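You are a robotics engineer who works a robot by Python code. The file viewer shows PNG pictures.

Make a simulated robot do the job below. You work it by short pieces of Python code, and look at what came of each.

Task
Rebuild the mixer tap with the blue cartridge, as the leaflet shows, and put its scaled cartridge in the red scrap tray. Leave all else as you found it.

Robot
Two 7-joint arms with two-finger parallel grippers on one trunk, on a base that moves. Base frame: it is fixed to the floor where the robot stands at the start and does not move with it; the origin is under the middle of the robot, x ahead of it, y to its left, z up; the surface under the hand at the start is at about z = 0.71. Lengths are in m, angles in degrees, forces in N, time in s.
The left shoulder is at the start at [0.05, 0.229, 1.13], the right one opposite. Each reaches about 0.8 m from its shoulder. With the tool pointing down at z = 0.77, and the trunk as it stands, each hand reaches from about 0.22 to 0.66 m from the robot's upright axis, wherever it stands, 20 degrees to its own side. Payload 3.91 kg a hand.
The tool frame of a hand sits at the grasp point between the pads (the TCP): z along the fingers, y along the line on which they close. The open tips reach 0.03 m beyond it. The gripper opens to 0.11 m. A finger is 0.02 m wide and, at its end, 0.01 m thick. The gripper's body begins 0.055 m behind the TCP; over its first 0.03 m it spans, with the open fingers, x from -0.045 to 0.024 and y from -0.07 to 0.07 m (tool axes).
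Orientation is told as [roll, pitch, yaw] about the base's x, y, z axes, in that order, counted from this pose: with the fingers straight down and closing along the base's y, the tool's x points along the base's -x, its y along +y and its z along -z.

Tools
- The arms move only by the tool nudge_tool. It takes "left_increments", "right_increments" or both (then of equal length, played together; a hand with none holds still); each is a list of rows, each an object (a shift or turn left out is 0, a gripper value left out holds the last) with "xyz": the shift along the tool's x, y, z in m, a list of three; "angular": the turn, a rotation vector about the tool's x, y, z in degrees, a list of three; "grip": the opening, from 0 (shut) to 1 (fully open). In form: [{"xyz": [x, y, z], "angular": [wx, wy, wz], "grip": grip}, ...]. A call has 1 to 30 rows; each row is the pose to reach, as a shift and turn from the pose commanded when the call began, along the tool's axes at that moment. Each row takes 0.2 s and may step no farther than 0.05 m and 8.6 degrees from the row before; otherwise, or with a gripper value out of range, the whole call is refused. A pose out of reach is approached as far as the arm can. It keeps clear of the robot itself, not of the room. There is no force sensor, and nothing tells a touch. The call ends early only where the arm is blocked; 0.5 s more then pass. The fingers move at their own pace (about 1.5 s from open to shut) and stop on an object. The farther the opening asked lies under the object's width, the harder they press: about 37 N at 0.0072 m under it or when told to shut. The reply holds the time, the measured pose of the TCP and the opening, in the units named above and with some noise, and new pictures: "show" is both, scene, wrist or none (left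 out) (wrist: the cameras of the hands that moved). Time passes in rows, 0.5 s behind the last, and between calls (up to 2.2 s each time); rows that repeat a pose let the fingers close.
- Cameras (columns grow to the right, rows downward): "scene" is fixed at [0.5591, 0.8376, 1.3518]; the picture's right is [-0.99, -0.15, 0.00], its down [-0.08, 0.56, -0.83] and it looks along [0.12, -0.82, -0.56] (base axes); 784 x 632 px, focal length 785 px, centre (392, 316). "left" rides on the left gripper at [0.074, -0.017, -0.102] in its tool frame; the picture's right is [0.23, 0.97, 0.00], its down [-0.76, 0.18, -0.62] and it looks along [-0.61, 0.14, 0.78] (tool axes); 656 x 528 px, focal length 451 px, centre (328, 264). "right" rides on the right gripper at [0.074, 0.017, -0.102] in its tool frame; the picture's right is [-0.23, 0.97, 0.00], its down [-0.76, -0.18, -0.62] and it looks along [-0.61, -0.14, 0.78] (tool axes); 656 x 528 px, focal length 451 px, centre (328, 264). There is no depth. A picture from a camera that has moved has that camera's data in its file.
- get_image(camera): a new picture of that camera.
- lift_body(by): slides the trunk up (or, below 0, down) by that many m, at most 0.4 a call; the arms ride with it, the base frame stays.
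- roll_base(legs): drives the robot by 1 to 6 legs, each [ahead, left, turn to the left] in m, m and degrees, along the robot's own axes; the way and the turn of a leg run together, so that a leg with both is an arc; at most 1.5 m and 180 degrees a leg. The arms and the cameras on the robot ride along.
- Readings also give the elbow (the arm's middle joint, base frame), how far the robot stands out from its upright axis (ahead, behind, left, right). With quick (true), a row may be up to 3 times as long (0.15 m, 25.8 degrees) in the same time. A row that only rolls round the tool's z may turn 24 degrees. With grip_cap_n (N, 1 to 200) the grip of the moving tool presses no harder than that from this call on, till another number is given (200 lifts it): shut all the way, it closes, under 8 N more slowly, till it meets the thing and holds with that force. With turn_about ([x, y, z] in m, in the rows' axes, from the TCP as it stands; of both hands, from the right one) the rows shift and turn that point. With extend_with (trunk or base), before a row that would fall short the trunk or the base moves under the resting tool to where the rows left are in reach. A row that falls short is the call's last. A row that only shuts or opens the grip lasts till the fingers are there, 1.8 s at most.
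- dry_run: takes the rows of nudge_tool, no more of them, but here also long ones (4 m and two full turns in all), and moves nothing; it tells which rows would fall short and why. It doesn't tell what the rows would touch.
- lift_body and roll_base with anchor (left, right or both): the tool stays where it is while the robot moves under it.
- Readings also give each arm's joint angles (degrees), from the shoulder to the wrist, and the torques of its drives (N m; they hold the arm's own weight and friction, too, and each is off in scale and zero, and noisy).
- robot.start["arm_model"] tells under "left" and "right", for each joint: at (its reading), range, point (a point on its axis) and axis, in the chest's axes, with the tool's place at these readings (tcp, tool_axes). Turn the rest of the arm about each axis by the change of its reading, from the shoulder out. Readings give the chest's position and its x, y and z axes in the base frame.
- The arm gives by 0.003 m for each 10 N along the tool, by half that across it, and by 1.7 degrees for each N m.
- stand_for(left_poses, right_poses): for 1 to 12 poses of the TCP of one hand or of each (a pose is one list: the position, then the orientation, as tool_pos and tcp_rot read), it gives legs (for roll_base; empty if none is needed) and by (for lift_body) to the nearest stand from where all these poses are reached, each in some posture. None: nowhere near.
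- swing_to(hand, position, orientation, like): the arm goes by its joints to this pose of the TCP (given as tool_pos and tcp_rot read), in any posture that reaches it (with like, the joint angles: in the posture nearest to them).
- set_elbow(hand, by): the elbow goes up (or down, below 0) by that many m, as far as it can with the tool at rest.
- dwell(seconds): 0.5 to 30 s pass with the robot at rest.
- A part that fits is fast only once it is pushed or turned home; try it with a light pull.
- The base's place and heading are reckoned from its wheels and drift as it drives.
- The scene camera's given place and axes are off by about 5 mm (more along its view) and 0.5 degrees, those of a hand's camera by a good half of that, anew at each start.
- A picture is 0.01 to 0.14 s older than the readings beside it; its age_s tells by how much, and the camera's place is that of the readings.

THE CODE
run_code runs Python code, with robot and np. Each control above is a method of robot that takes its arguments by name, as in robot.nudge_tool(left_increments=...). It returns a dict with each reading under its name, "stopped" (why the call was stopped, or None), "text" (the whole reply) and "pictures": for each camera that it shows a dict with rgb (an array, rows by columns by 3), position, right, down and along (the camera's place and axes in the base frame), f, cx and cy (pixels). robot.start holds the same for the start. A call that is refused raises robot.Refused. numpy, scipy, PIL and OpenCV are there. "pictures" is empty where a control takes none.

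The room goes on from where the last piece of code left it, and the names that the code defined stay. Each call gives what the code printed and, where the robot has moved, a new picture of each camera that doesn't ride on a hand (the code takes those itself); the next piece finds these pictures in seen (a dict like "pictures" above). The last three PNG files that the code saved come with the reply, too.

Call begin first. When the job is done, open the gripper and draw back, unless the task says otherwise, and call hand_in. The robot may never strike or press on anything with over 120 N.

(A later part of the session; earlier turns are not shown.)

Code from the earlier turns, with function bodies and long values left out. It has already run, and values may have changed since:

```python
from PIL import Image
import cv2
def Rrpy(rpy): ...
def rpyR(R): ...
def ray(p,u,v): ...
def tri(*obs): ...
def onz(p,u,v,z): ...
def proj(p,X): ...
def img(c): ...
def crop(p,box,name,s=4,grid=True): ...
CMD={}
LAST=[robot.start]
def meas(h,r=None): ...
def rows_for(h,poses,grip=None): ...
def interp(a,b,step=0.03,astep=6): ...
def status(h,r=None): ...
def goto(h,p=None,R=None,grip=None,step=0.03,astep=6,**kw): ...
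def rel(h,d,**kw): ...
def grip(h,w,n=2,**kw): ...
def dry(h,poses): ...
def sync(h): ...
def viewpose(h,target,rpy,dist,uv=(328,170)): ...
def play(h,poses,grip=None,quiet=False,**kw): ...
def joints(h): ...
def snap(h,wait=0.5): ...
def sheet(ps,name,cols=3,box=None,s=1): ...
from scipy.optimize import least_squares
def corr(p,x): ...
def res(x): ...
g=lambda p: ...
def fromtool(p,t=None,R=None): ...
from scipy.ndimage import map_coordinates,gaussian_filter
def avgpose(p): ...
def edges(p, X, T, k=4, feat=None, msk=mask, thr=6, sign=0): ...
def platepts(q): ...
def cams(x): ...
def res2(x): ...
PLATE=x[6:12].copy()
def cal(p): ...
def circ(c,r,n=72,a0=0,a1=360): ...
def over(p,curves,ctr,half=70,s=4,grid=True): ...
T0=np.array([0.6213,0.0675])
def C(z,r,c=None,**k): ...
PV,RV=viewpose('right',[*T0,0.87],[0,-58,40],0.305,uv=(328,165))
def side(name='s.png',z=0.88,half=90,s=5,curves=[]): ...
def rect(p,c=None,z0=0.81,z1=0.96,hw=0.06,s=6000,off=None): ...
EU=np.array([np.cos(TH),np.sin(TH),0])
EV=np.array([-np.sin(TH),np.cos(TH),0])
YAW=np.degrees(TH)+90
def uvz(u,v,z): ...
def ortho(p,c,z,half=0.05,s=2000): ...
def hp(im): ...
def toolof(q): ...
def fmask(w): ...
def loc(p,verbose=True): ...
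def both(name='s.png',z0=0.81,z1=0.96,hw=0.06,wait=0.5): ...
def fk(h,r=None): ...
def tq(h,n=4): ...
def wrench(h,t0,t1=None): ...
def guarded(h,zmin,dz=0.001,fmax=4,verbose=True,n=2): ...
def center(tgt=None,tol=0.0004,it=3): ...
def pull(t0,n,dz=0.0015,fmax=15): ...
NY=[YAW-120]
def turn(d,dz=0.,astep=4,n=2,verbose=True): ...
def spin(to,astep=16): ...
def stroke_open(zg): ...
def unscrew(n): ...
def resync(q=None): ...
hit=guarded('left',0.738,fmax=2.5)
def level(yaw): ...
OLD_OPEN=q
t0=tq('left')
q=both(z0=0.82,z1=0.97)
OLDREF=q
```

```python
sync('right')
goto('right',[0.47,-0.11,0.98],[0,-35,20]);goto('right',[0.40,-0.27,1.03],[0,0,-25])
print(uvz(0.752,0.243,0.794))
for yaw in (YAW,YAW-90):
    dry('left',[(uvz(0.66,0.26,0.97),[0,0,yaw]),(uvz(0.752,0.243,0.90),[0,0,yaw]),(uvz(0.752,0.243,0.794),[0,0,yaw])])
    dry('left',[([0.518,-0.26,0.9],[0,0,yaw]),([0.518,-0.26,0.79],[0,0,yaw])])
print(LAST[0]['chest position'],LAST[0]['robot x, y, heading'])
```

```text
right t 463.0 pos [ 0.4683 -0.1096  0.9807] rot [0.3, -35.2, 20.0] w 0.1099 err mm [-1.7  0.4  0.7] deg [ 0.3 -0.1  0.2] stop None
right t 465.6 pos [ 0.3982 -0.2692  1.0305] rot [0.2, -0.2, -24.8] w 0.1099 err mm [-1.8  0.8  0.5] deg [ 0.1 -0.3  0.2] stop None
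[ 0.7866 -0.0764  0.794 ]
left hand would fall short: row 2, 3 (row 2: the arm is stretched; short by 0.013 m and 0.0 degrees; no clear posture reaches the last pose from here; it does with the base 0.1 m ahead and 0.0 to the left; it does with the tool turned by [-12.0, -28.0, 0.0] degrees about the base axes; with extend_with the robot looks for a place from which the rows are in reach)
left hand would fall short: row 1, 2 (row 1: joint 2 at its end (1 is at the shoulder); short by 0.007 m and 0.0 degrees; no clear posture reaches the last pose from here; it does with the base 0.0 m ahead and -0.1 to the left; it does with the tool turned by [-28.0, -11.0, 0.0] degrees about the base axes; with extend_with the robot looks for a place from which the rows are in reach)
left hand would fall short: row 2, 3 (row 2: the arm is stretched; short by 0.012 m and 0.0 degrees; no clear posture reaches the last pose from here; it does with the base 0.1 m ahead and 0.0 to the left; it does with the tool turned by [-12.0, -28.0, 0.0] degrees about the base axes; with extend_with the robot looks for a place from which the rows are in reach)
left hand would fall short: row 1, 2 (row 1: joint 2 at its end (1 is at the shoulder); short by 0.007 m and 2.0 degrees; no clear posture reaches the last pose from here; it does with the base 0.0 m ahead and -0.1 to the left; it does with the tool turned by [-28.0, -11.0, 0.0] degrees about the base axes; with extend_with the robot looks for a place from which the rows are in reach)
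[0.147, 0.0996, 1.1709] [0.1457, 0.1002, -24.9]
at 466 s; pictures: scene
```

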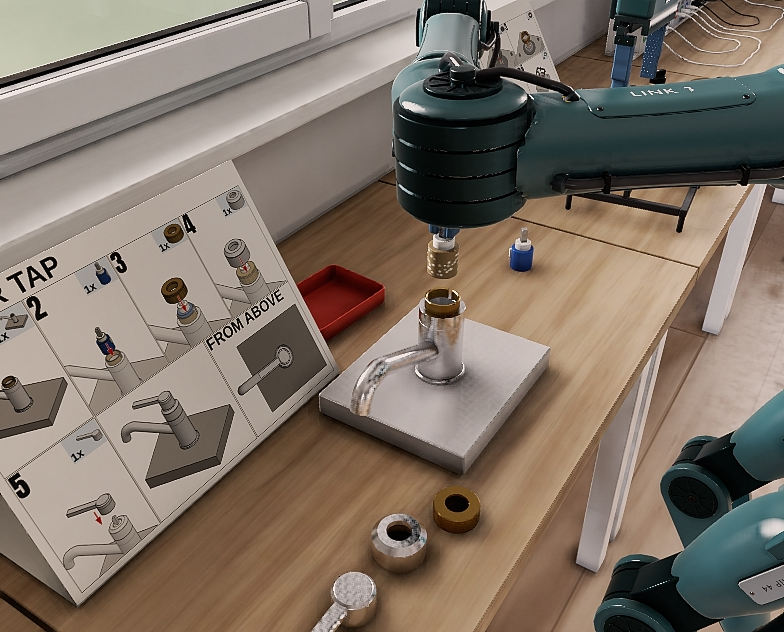

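```python
rel('left',[0,0,0.03])
r=robot.roll_base(legs=[[0,0,-25]]);print(r['text'])
sync('left');sync('right')
for yaw in (YAW,YAW-90):
    dry('left',[(uvz(0.66,0.24,0.97),[0,0,yaw]),(uvz(0.752,0.243,0.90),[0,0,yaw]),(uvz(0.752,0.243,0.794),[0,0,yaw])])
    dry('left',[([0.518,-0.26,0.9],[0,0,yaw]),([0.518,-0.26,0.79],[0,0,yaw])])
p=snap('left');Image.fromarray(p['rgb']).save('a.png')
```

```text
left t 466.3 pos [0.625  0.0677 0.9965] rot [-0.1, -0.2, 66.6] w 0.0079 err mm [2.6 0.8 1. ] deg [ 0.1 -0.2  0.1] stop None
time: 467.8
left_tool_pos: [0.5638, -0.1349, 0.9984]
left_tcp_rot: [0.0, -0.3, 41.2]
left_width: 0.0079
left_joint angles: [89.3, 43.4, -86.2, 105.6, -89.7, 93.6, -26.3]
left_joint torques: [13.18, -0.45, 5.69, 0.16, 0.11, 0.15, 0.03]
left_elbow: [0.6624, 0.1509, 1.1718]
right_tool_pos: [0.2153, -0.3422, 1.0319]
right_tcp_rot: [0.3, -0.3, -50.2]
right_width: 0.1099
right_joint angles: [94.4, 58.7, -85.1, 120.7, -83.8, 95.8, -117.7]
right_joint torques: [9.7, -1.43, 5.62, -1.07, 0.01, 0.0, 0.03]
right_elbow: [-0.0831, -0.3815, 1.1859]
trunk travel left (down, up): [-0.391, 0.112]
robot x, y, heading: [0.1478, 0.096, -50.4]
stands out: [0.503, 0.295, 0.489, 0.546]
chest position: [0.1466, 0.0993, 1.1709]
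chest axes: [[0.6377, -0.7703, 0.0], [0.7703, 0.6377, 0.0006], [-0.0005, -0.0004, 1.0]]
every row is in reach
every row is in reach
every row is in reach
every row is in reach
at 469 s; pictures: scene, a.png
```

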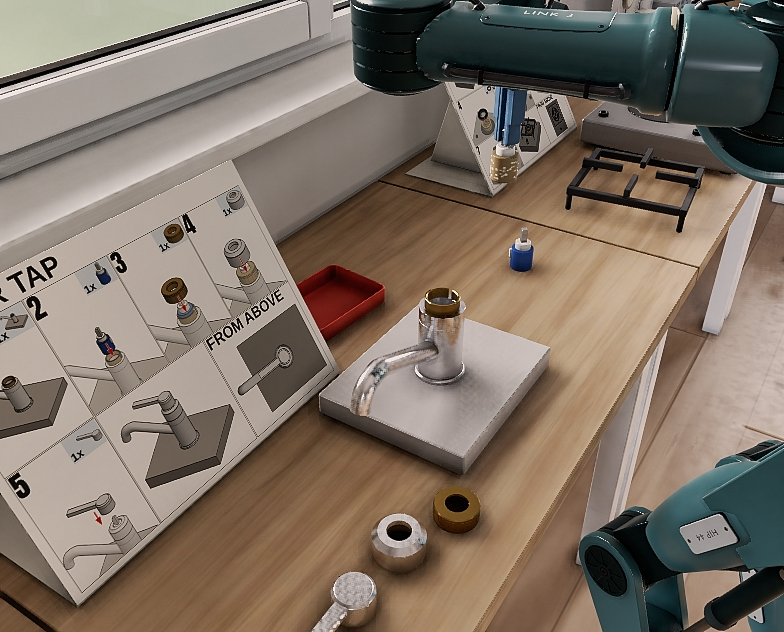

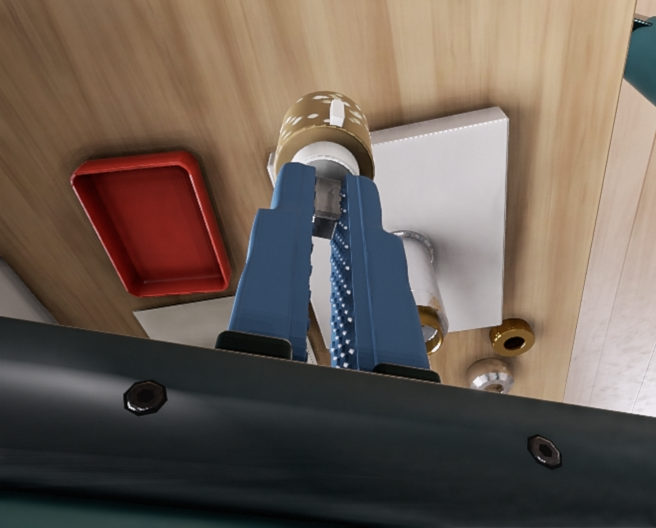

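```python
pa=cal(p)
goto('left',uvz(0.70,0.225,0.96),[0,0,YAW]);pb=cal(snap('left'))
goto('left',uvz(0.752,0.23,0.88),step=0.02);pc=cal(snap('left'));joints('left')
tr=np.array([uvz(u,v,0.735) for u in np.linspace(0.705,0.815,23) for v in np.linspace(0.17,0.32,31) if u in(0.705,0.815) or v in (0.17,0.32)])
ims=[]
for q_ in (pa,pb,pc):
    im=q_['rgb'].copy()
    for a,b in proj(q_,tr): cv2.circle(im,(int(a),int(b)),1,(0,255,0),-1)
    a,b=proj(q_,uvz(0.752,0.23,0.713));cv2.circle(im,(int(a),int(b)),3,(255,255,0),-1)
    ims.append(im)
sheet(ims,'a.png')
```

```text
left t 471.3 pos [ 0.7314 -0.0721  0.9594] rot [-0.3, -0.1, 66.5] w 0.0079 err mm [-0.3  0.1 -0.6] deg [-0.  -0.3 -0. ] stop None
left t 474.0 pos [ 0.7825 -0.0885  0.8808] rot [-0.1, -0.2, 66.5] w 0.0079 err mm [ 1.1 -0.2  0.8] deg [ 0.1 -0.2 -0. ] stop None
left [77.3, 48.3, -87.4, 67.2, -95.3, 80.4, -44.0] tq [14.52, 0.86, 5.18, 0.22, 0.18, 0.18, 0.05] elbow [0.6595, 0.1807, 1.1227]
at 474 s; pictures: scene, a.png
```

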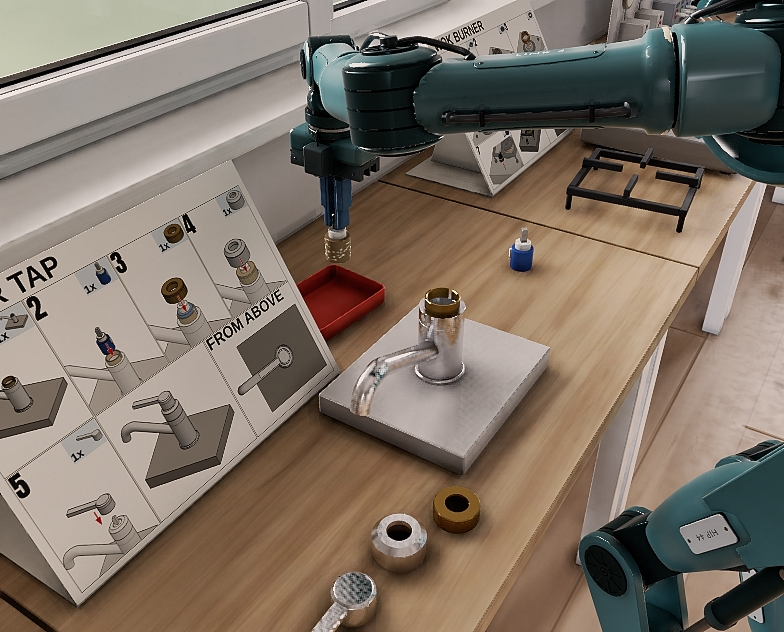

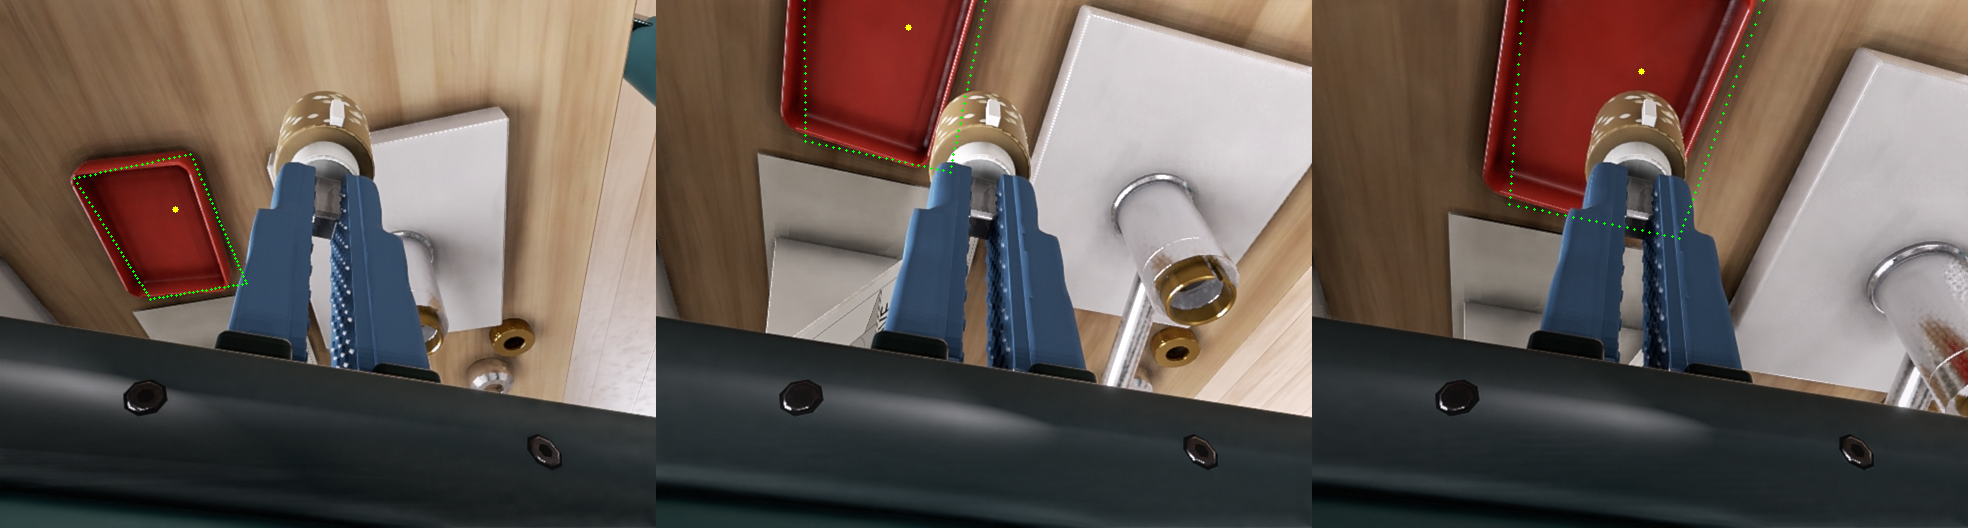

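```python
goto('left',uvz(0.762,0.235,0.83),step=0.015);goto('left',uvz(0.762,0.235,0.803),step=0.008);joints('left')
hit=guarded('left',0.786,fmax=2.5);print(hit)
if hit:
    rel('left',[0,0,0.0007])
    for w in (0.010,0.016): grip('left',w,n=2,quiet=True)
    grip('left',0.04);b=snap('left')
    rel('left',[0,0,0.05],step=0.012);c=snap('left')
    sheet([b,c],'a.png',cols=2)
```

```text
left t 475.6 pos [ 0.7934 -0.0885  0.8307] rot [-0.2, -0.2, 66.5] w 0.0079 err mm [ 0.8 -0.8  0.7] deg [ 0.1 -0.3 -0. ] stop None
left t 476.9 pos [ 0.7941 -0.0873  0.8033] rot [-0.1, -0.2, 66.5] w 0.0079 err mm [1.5 0.4 0.3] deg [ 0.1 -0.2 -0. ] stop None
left [71.3, 43.2, -90.9, 56.3, -94.1, 71.2, -49.3] tq [14.92, 1.88, 4.4, 0.17, 0.13, 0.09, 0.0] elbow [0.6509, 0.1574, 1.0927]
cmd z 0.8020 meas [ 0.7925 -0.0891  0.8007] F [-1.2  1.6  0.5] [-0.31 -0.21 -0.02]
cmd z 0.8010 meas [ 0.7944 -0.0885  0.8004] F [-0.4  0.3 -0.2] [-0.08 -0.09 -0.01]
cmd z 0.8000 meas [ 0.7944 -0.0885  0.8004] F [ 0.5 -0.3 -0.3] [ 0.04  0.06 -0.01]
cmd z 0.7990 meas [ 0.7941 -0.089   0.7979] F [-0.3  0.5 -0.1] [-0.1  -0.08 -0.02]
cmd z 0.7980 meas [ 0.7933 -0.0886  0.7971] F [-0.9  0.6 -0.1] [-0.15 -0.18  0.  ]
cmd z 0.7970 meas [ 0.7943 -0.0884  0.7955] F [-0.  -0.3 -0.4] [ 0.06 -0.01  0.01]
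cmd z 0.7960 meas [ 0.7939 -0.0891  0.7953] F [-0.5  0.1 -0.2] [-0.05 -0.1  -0.02]
cmd z 0.7950 meas [ 0.7939 -0.0892  0.7952] F [-2.4  2.3 -2.1] [-0.51 -0.37 -0.  ]
cmd z 0.7940 meas [ 0.7938 -0.0889  0.7952] F [-0.4  0.8 -4.8] [-0.01 -0.    0.01]
True
left t 491.9 pos [ 0.7938 -0.0889  0.7952] rot [-0.2, -0.1, 66.5] w 0.0079 err mm [ 1.2 -1.2  0.5] deg [ 0.  -0.2 -0. ] stop None
left t 494.6 pos [ 0.7926 -0.0883  0.7934] rot [0.0, -0.1, 66.4] w 0.04 err mm [ 0.  -0.6 -1.3] deg [ 0.1 -0.  -0.1] stop None
left t 496.5 pos [ 0.7925 -0.0886  0.8426] rot [-0.1, -0.1, 66.3] w 0.04 err mm [-0.1 -0.9 -2.1] deg [ 0.1 -0.1 -0.2] stop None
at 497 s; pictures: scene, a.png
```

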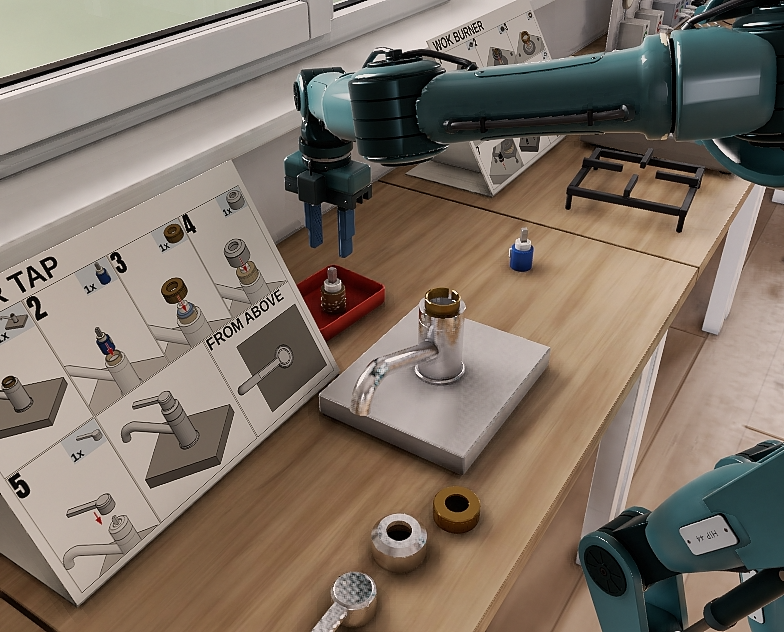

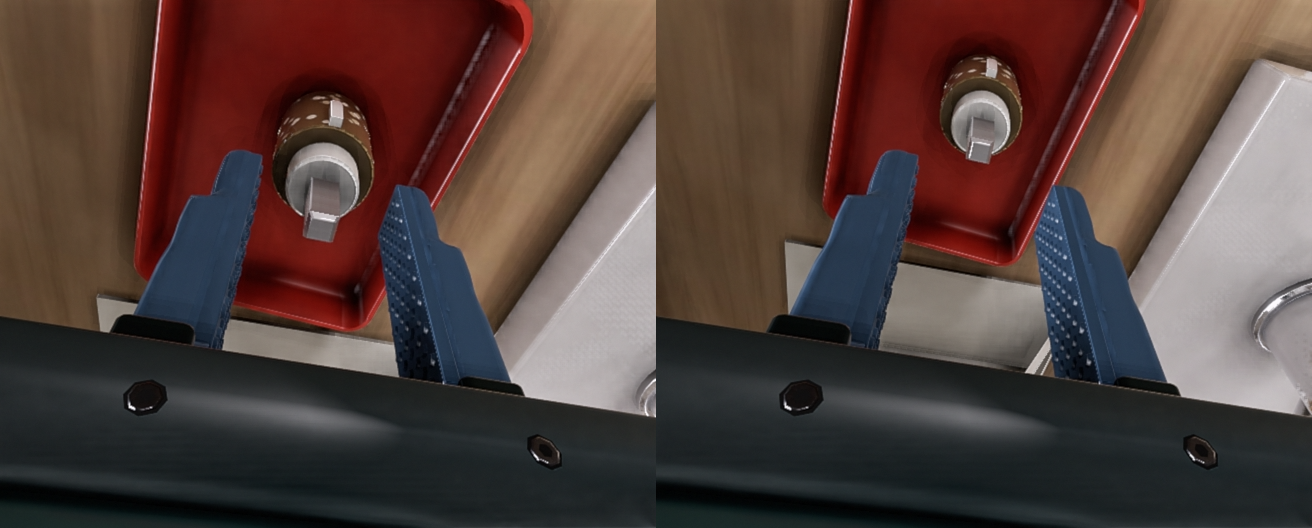

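```python
TRAYREF=b
goto('left',uvz(0.74,0.22,0.96),grip=1.0);goto('left',[*T0,0.98])
W=[]
for yaw in (YAW+90,YAW+45,YAW,YAW-45,YAW-90):
    goto('left',[*T0,0.98],[0,0,yaw],astep=8,quiet=True);W.append(snap('left'));joints('left')
goto('left',[*(T0+0.06*EU[:2]+0.015*EV[:2]),0.97],quiet=True);W.append(snap('left'))
def fitplate(W,q0):
    Q=[cal(p) for p in W];x=np.r_[q0[:4],np.zeros(6*len(W))]
    rob=lambda r,c:np.sign(r)*c*np.sqrt(np.log1p((r/c)**2))
    for k,c in((12,3),(5,1),(2.5,.5)):
        X,T=platepts([*x[:4],*q0[4:]]);EE=[edges(corr(q,x[4+6*i:10+6*i]),X,T,k,feat=lambda im:im[...,2],thr=10,msk=fmask(q['w'])) for i,q in enumerate(Q)]
        def f(x):
            X,_=platepts([*x[:4],*q0[4:]]);pv=x[4:].reshape(-1,6)
            f.pe=np.concatenate([np.sum((proj(corr(q,pv[i]),X[E[:,0].astype(int)])-E[:,1:3])*E[:,3:5],1) for i,(q,E) in enumerate(zip(Q,EE))])
            return np.r_[rob(f.pe,c)/.5,pv[:,:3].ravel()/.0004,pv[:,3:].ravel()/.001]
        x=least_squares(f,x,x_scale=.001).x;f(x);print(x[:3],np.degrees(x[3]),np.median(abs(f.pe)),len(f.pe))
    return np.r_[x[:4],q0[4:]]
PLATE_OLD=PLATE.copy();PLATE_NEW=fitplate(W,PLATE)
sheet(W,'a.png')
```

```text
left t 498.8 pos [ 0.7694 -0.0934  0.9587] rot [0.2, 0.1, 66.4] w 0.1102 err mm [ 3.  -0.7 -1.3] deg [-0.   0.2 -0.1] stop None
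left t 501.3 pos [0.6231 0.0682 0.9788] rot [0.2, 0.1, 66.4] w 0.1102 err mm [ 1.8  0.7 -1.2] deg [-0.   0.2 -0.1] stop None
left [79.0, 85.2, -78.6, 128.3, -90.4, 91.0, 69.8] tq [6.84, 0.5, 4.77, -0.17, 0.18, 0.23, 0.0] elbow [0.6206, 0.3678, 1.1619]
left [77.2, 85.2, -76.5, 128.4, -90.4, 91.3, 24.9] tq [6.34, 0.73, 4.92, -0.1, 0.17, 0.19, 0.06] elbow [0.6173, 0.37, 1.1635]
left [75.4, 85.1, -74.7, 128.4, -90.6, 91.4, -19.9] tq [6.78, 1.21, 4.58, -0.2, 0.2, 0.19, 0.04] elbow [0.6189, 0.3702, 1.159]
left [73.6, 85.3, -72.9, 128.6, -90.6, 91.3, -65.2] tq [6.64, 1.83, 4.8, -0.19, 0.17, 0.19, 0.07] elbow [0.6183, 0.3688, 1.1601]
left [72.0, 85.0, -71.1, 128.4, -90.7, 91.9, -109.8] tq [6.51, 1.17, 4.69, 0.01, 0.2, 0.2, 0.07] elbow [0.6213, 0.3676, 1.1616]
[0.6212 0.0675 0.743 ] -23.428677321473895 0.0937996395214844 278
[0.6212 0.0675 0.743 ] -23.434423861028126 0.09249768675006945 282
[0.6212 0.0675 0.7429] -23.439553212666013 0.09159576475506635 282
at 514 s; pictures: scene, a.png
```

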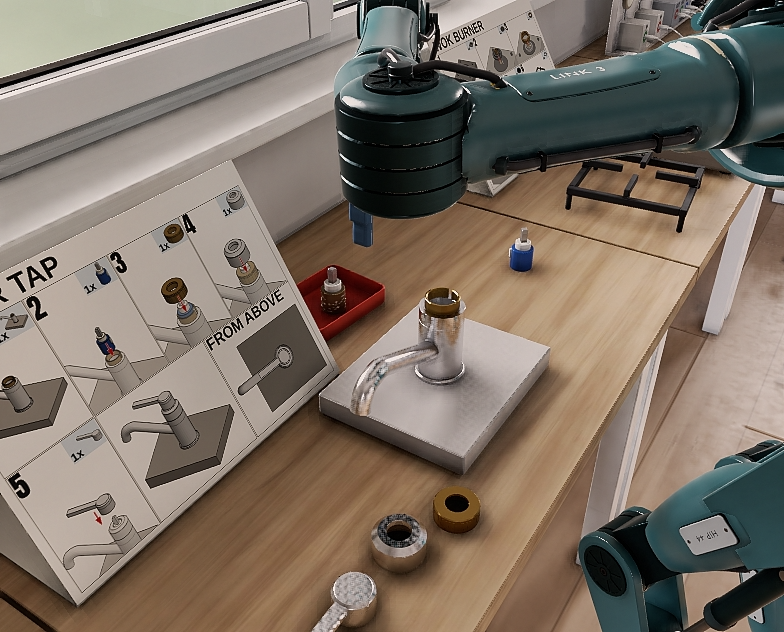

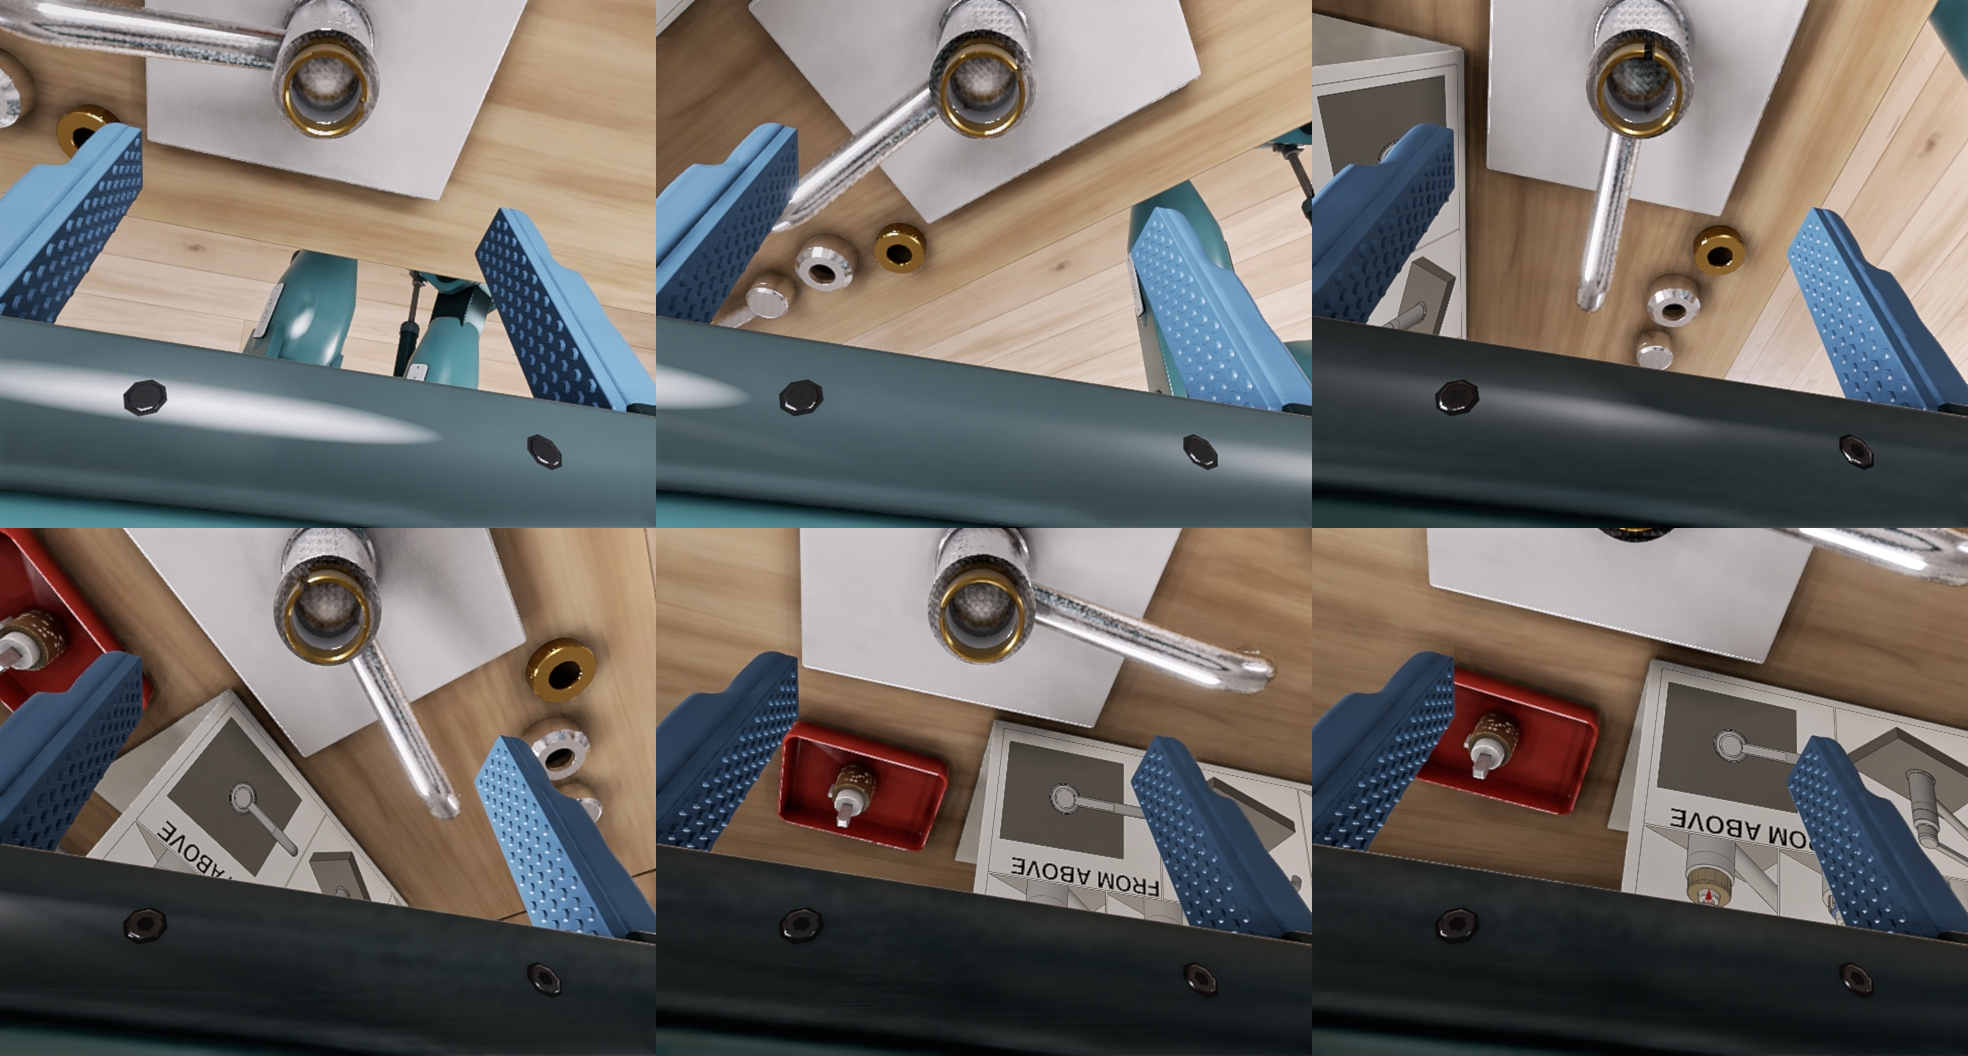

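```python
B0=np.array([0.519,-0.262])
goto('left',[0.57,-0.10,0.96],[0,0,YAW],astep=8);goto('left',[*B0,0.87],[0,0,90],astep=8)
BV=[]
for yaw in (90,130,170,210):
    goto('left',[*B0,0.85],[0,0,yaw],astep=8,quiet=True);BV.append(cal(snap('left')));joints('left')
sheet([over(q,[],[*B0,0.76],70,5) for q in BV],'a.png',cols=2)
```

```text
left t 516.9 pos [ 0.5717 -0.1     0.9588] rot [0.0, -0.3, 66.5] w 0.1102 err mm [ 1.7  0.  -1.2] deg [ 0.3 -0.1 -0. ] stop None
left t 518.7 pos [ 0.5198 -0.2622  0.8666] rot [-0.2, -0.2, 90.1] w 0.1102 err mm [ 0.8 -0.2 -3.4] deg [ 0.2 -0.2  0.1] stop None
left [67.9, 15.7, -79.5, 73.3, -111.8, 87.8, 16.6] tq [15.79, -1.99, 4.86, 1.88, 0.19, 0.22, 0.03] elbow [0.5862, 0.0338, 1.0554]
left [65.6, 15.5, -75.6, 73.5, -114.5, 89.9, 55.3] tq [15.26, -2.44, 4.97, 2.23, 0.16, 0.19, 0.02] elbow [0.5796, 0.0318, 1.0456]
left [63.1, 14.7, -71.3, 73.3, -117.9, 92.4, 94.1] tq [15.43, -2.54, 4.78, 2.54, 0.19, 0.2, -0.03] elbow [0.5777, 0.0325, 1.0346]
left [60.2, 13.7, -66.6, 73.4, -122.0, 94.8, 132.4] tq [15.13, -1.88, 4.2, 2.78, 0.17, 0.22, -0.01] elbow [0.5677, 0.0343, 1.0226]
at 526 s; pictures: scene, a.png
```

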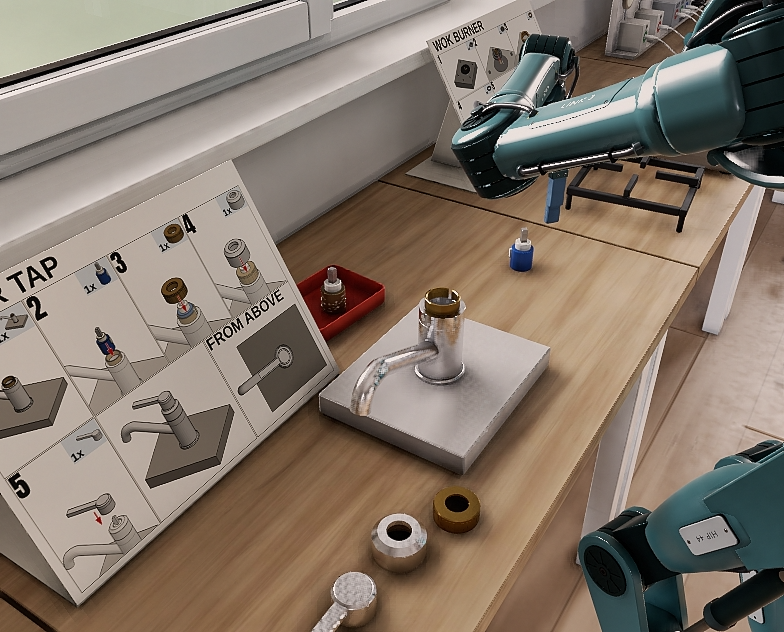

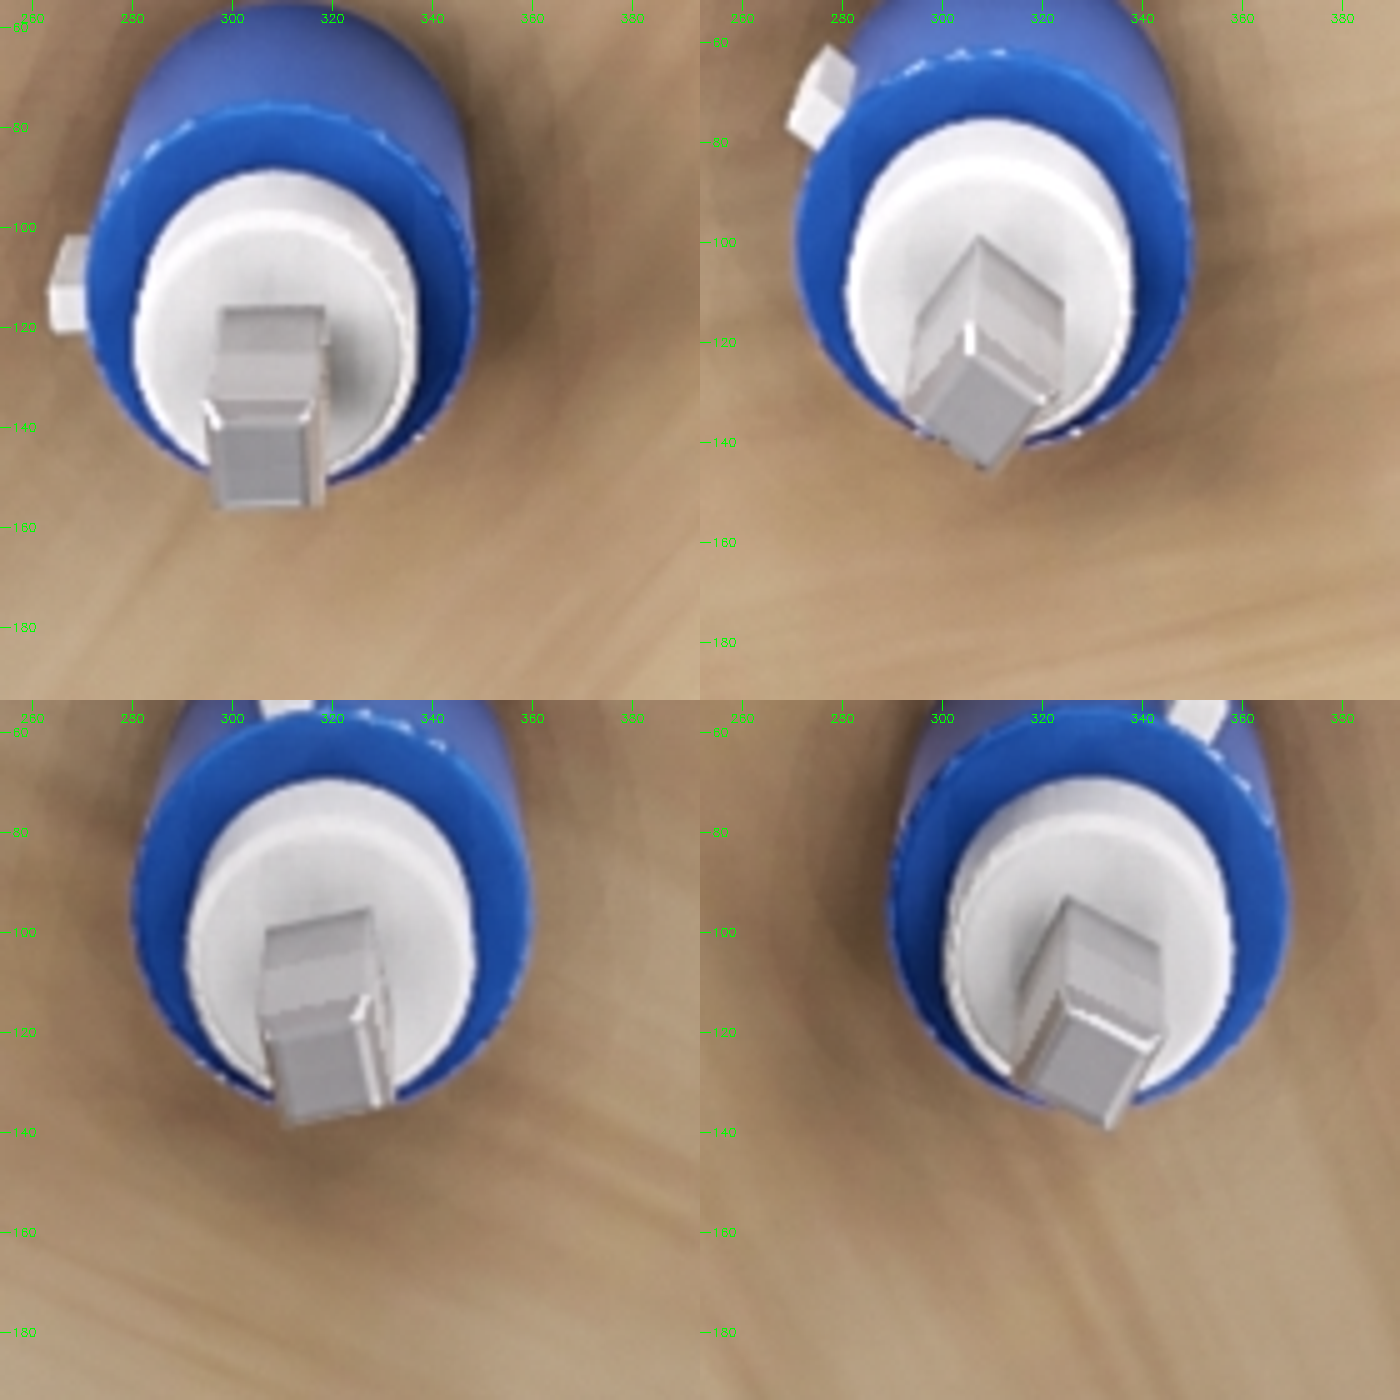

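```python
r=robot.set_elbow(hand='left',by=0.10);LAST[0]=r;joints('left');status('left')
def off(q): 
    u,v=proj(q,[*B0,0.76]);return int(u-70),int(v-70)
def px(i,X,Y):
    x0,y0=off(BV[i]);return (BV[i],x0+(X%700)/5-.5,y0+(Y%700)/5-.5)
st,e=tri(px(0,262,466),px(1,980,410),px(2,328,1073),px(3,1084,1070));print('stem top',st,e)
ky,e=tri(px(0,68,309),px(1,815,118));print('key',ky,e)
for o in (px(0,68,309),px(1,815,118)):
    k=onz(*o,0.7455);print(k,np.degrees(np.arctan2(*(k-st)[1::-1])))
a=onz(*px(0,218,311),0.758);b=onz(*px(0,323,305),0.758);print('flat',np.degrees(np.arctan2(*(b-a)[1::-1])),np.linalg.norm(b-a))
a=onz(*px(2,265,930),0.758);b=onz(*px(2,370,907),0.758);print('flat',np.degrees(np.arctan2(*(b-a)[1::-1])),np.linalg.norm(b-a))
print(onz(TRAYREF,321,227,0.784), TRAYREF['t'])
```

```text
left [80.9, 15.6, -101.3, 72.7, -94.5, 74.2, 138.9] tq [15.38, -1.27, 5.18, 0.38, 0.09, 0.33, -0.02] elbow [0.5955, 0.0186, 1.1231]
left t 527.0 pos [ 0.5192 -0.2628  0.8495] rot [0.1, 0.0, -150.1] w 0.1102 err mm [ 0.2 -0.8 -0.5] deg [-0.1 -0.  -0.1] stop None
stem top [ 0.5254 -0.2595  0.7799] [0.0002, 0.0003, 0.0002, 0.0002]
key [ 0.5438 -0.2553  0.7476] [0.0, 0.0]
[ 0.5439 -0.2545  0.7455] 14.964387789098021
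[ 0.5434 -0.2547  0.7455] 14.651207750367881
flat -163.1857583251432 0.008869568978072905
flat -74.4307409117594 0.00889276575784956
[ 0.7942 -0.0907  0.784 ] [ 0.7926 -0.0883  0.7934]
at 527 s; pictures: scene
```

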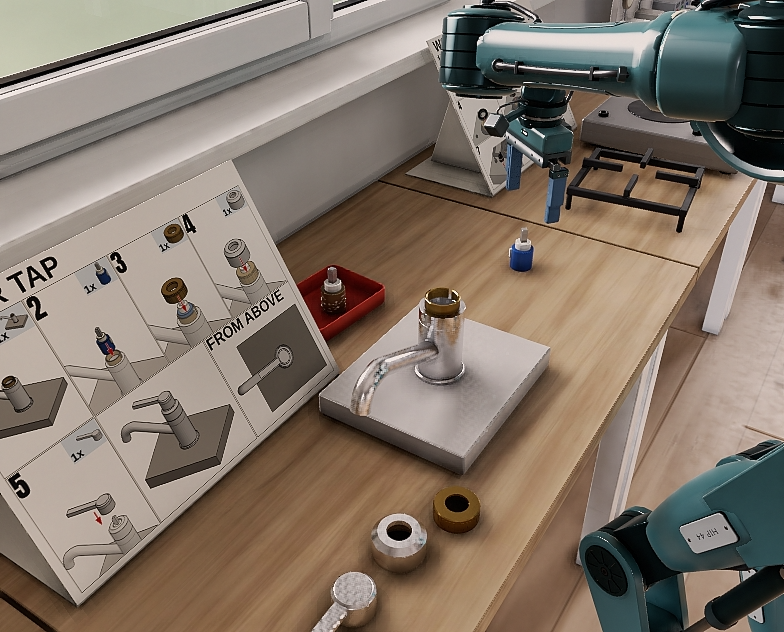

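```python
B0=st[:2].copy()
goto('left',[*B0,0.825],[0,0,195],grip=0.04/0.11,step=0.012);goto('left',[*B0,0.7905],step=0.007);joints('left')
def cmp(ps,name='a.png',box=(258,80,398,260),s=5): sheet(ps,name,cols=len(ps),box=box,s=s)
def shift(ref,cur,box,search=14):
    x0,y0,x1,y1=box
    g=lambda p:cv2.resize(p['rgb'].min(2).astype(np.float32),None,fx=4,fy=4,interpolation=cv2.INTER_CUBIC)
    def gm(a):
        a=gaussian_filter(a,3);return np.sqrt(np.hypot(*np.gradient(a))).astype(np.float32)
    a=gm(g(ref));b=gm(g(cur))
    r=cv2.matchTemplate(b[(y0-search)*4:(y1+search)*4,(x0-search)*4:(x1+search)*4],a[y0*4:y1*4,x0*4:x1*4],cv2.TM_CCOEFF_NORMED)
    _,m,_,l=cv2.minMaxLoc(r);return np.array(l)/4-search,round(m,2)
p=snap('left');cmp([OLD_OPEN,p])
for nm,box in dict(neck=(286,136,366,205),stem=(303,205,346,243),key=(324,94,350,130)).items(): print(nm,shift(OLD_OPEN,p,box))
```

```text
left t 528.0 pos [ 0.5261 -0.2591  0.8243] rot [0.0, 0.0, -165.2] w 0.0396 err mm [ 0.7  0.4 -0.7] deg [ 0.   0.  -0.2] stop None
left t 529.3 pos [ 0.5251 -0.259   0.7899] rot [-0.1, 0.0, -165.1] w 0.0396 err mm [-0.3  0.5 -0.6] deg [ 0.1  0.  -0.1] stop None
left [75.0, 13.6, -103.4, 66.1, -97.0, 68.9, 120.8] tq [16.01, -1.91, 4.55, 0.22, 0.09, 0.13, 0.02] elbow [0.5825, 0.0134, 1.0869]
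neck (array([-1.25,  0.5 ]), 0.75)
stem (array([-1.75,  1.  ]), 0.58)
key (array([0.75, 0.75]), 0.79)
at 530 s; pictures: scene, a.png
```

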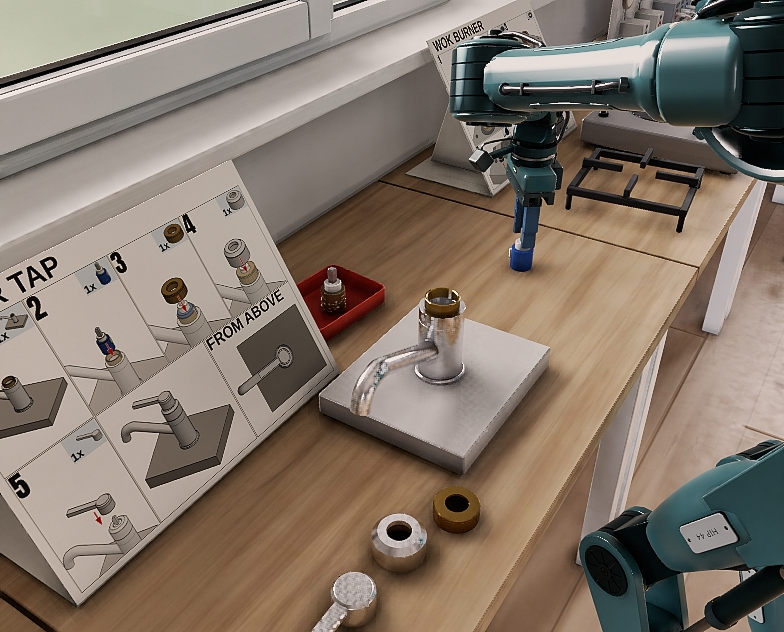

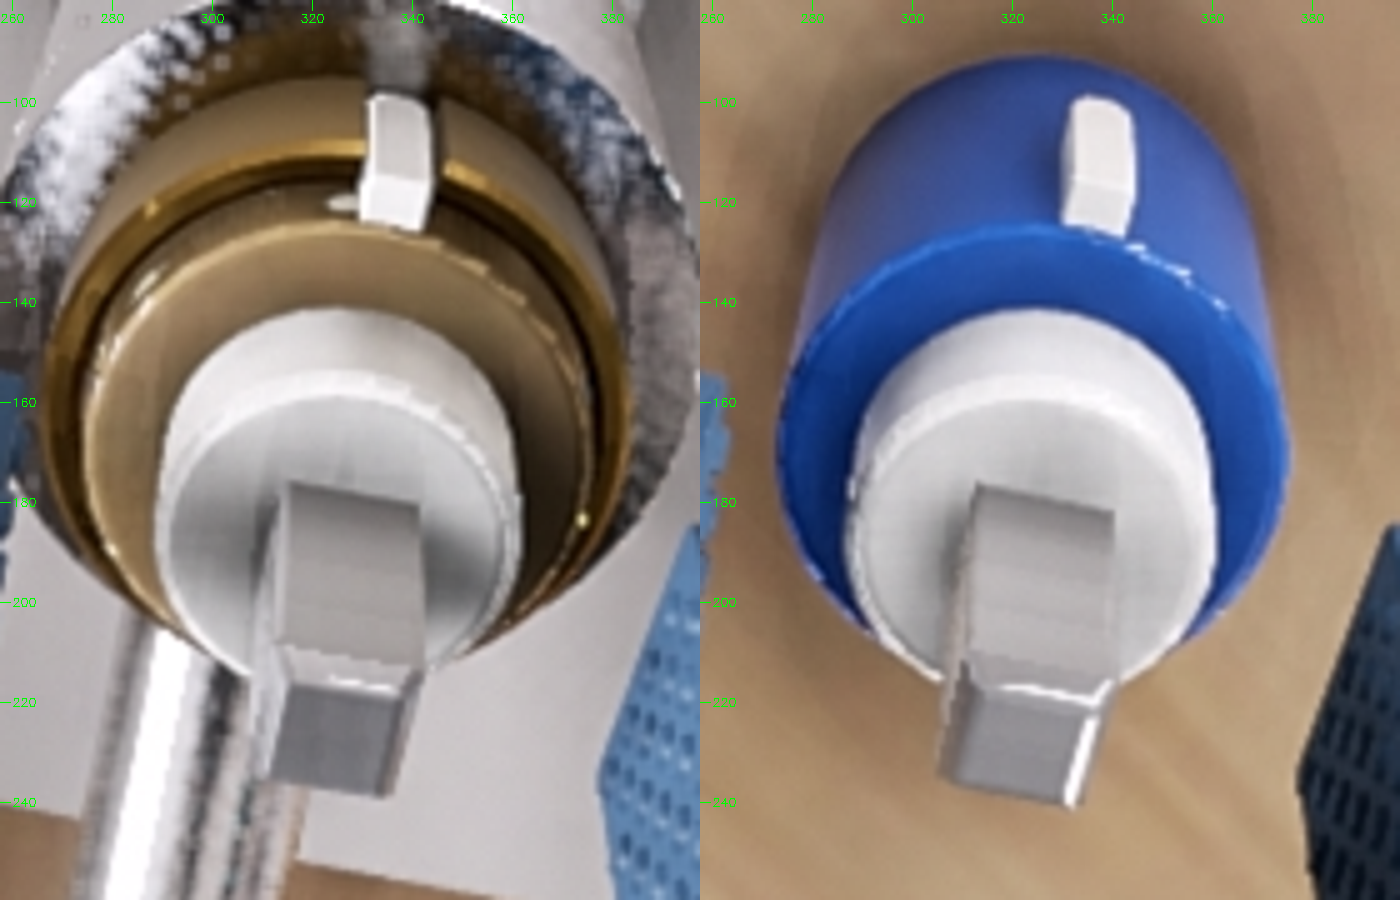

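```python
grip('left',0.018,n=3,quiet=True);grip('left',0.0,n=3);a=snap('left')
rel('left',[0,0,0.03],step=0.008);rel('left',[0,0,0.09],step=0.02);b=snap('left')
cmp([OLDREF,a,b],s=4)
for nm,box in dict(neck=(290,136,362,165),stem=(314,205,338,243),key=(324,94,350,130)).items(): print(nm,shift(OLDREF,b,box))
```

```text
left t 532.2 pos [ 0.5247 -0.2593  0.7891] rot [0.0, 0.0, -165.1] w 0.0078 err mm [-0.7  0.2 -1.4] deg [ 0.   0.  -0.1] stop None
left t 533.9 pos [ 0.525  -0.2595  0.8202] rot [0.0, 0.0, -165.1] w 0.0078 err mm [-0.4 -0.  -0.3] deg [ 0.   0.  -0.1] stop None
left t 535.4 pos [ 0.5254 -0.2605  0.9108] rot [0.0, 0.0, -165.1] w 0.0078 err mm [ 0.  -1.   0.3] deg [ 0.   0.  -0.1] stop None
neck (array([0.75, 0.25]), 0.75)
stem (array([0.5, 1.5]), 0.79)
key (array([1.  , 0.75]), 0.67)
at 536 s; pictures: scene, a.png
```

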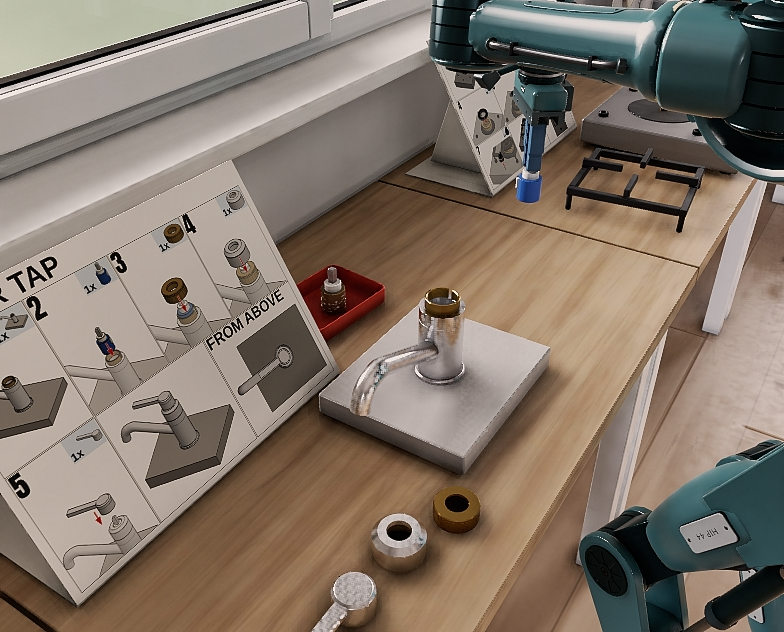

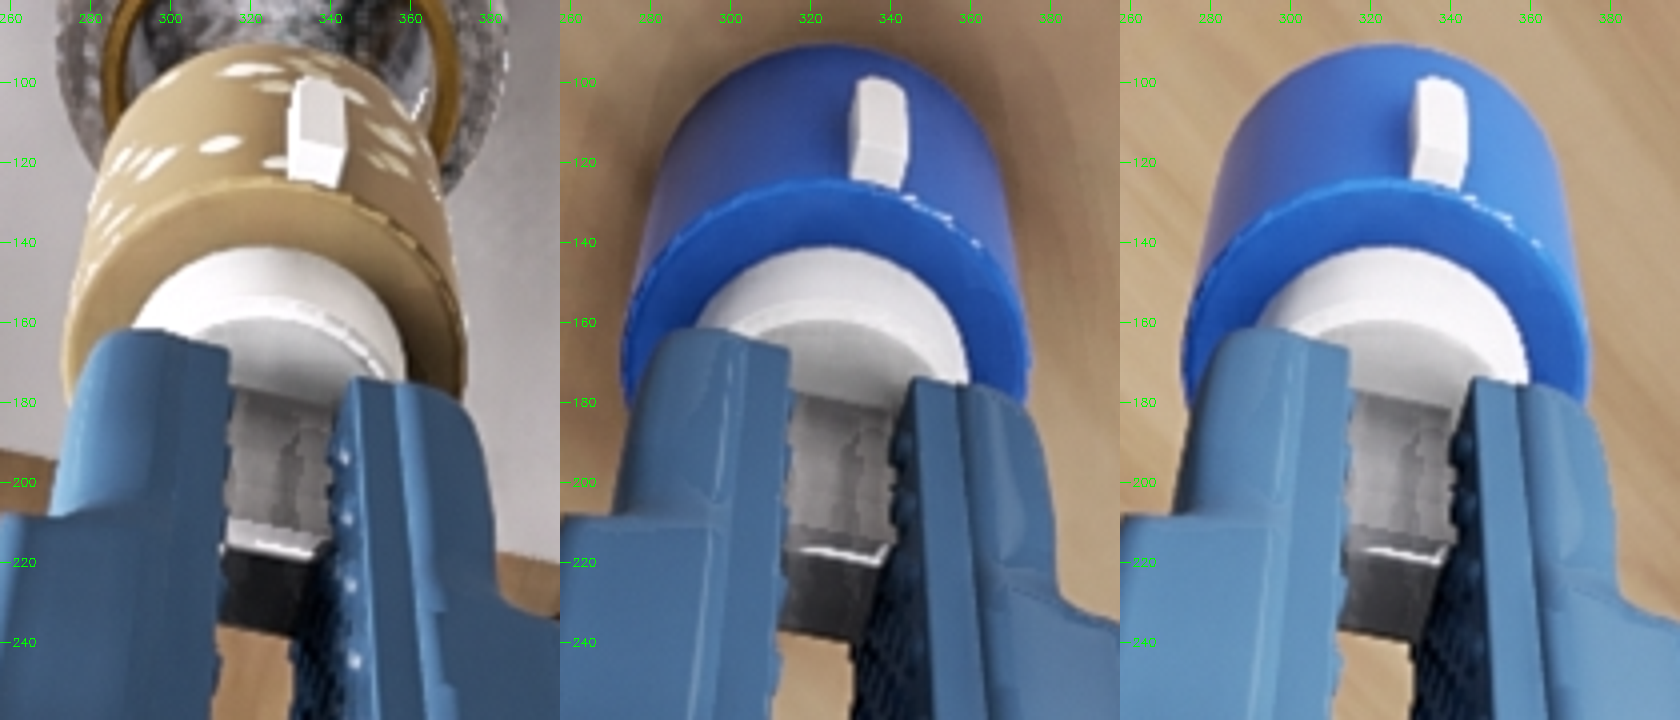

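```python
goto('left',[0.54,-0.2,0.99],[0,0,130],astep=8);goto('left',[0.564,-0.135,1.0],[0,0,41.5],astep=8);joints('left')
r=robot.roll_base(legs=[[0,0,25]]);print(r['stopped'],r['robot x, y, heading'],r['left_tool_pos'],r['right_tool_pos'])
sync('left');sync('right')
goto('right',[0.47,-0.11,0.98],[0,-35,20]);goto('right',PV,RV)
W=[]
for yaw in (YAW+90,YAW+45,YAW-90,YAW-45,YAW):
    goto('left',[*T0,0.985],[0,0,yaw],astep=8,quiet=True);W.append(snap('left'))
joints('left')
PLATE_NEW=fitplate(W,PLATE);print(PLATE_NEW-PLATE)
```

```text
left t 538.2 pos [ 0.539  -0.2016  0.9898] rot [0.0, 0.1, 129.9] w 0.0078 err mm [-1.  -1.6 -0.2] deg [-0.1 -0.1 -0.1] stop None
left t 541.1 pos [ 0.5649 -0.136   0.9982] rot [0.2, 0.1, 41.5] w 0.0078 err mm [ 0.9 -1.  -1.8] deg [ 0.1  0.2 -0. ] stop None
left [92.8, 43.4, -90.6, 105.1, -87.5, 90.8, -26.5] tq [12.85, -1.12, 5.96, -0.16, 0.27, 0.1, 0.01] elbow [0.6608, 0.1501, 1.1852]
None [0.1461, 0.0967, -25.3] [0.6243, 0.0634, 0.9985] [0.3967, -0.271, 1.0309]
right t 546.4 pos [ 0.47   -0.1104  0.9796] rot [0.0, -35.0, 20.0] w 0.1099 err mm [ 0.  -0.4 -0.4] deg [-0.  0.  0.] stop None
right t 548.2 pos [ 0.4793 -0.0353  0.9095] rot [0.0, -58.0, 40.2] w 0.1099 err mm [ 0.1  0.3 -1.1] deg [0.  0.  0.2] stop None
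left [85.9, 44.1, -84.5, 106.4, -91.9, 93.4, -26.3] tq [13.13, -0.76, 5.93, -0.04, 0.21, 0.18, -0.02] elbow [0.5896, 0.3669, 1.1598]
[0.6214 0.0664 0.7431] -23.601267508406735 0.0933057511971813 163
[0.6214 0.0664 0.743 ] -23.59748094258916 0.07461230290141141 169
[0.6214 0.0664 0.7431] -23.606262495366437 0.07900693556879605 169
[ 0.0001 -0.0011  0.0001 -0.0027  0.      0.    ]
at 562 s; pictures: scene
```

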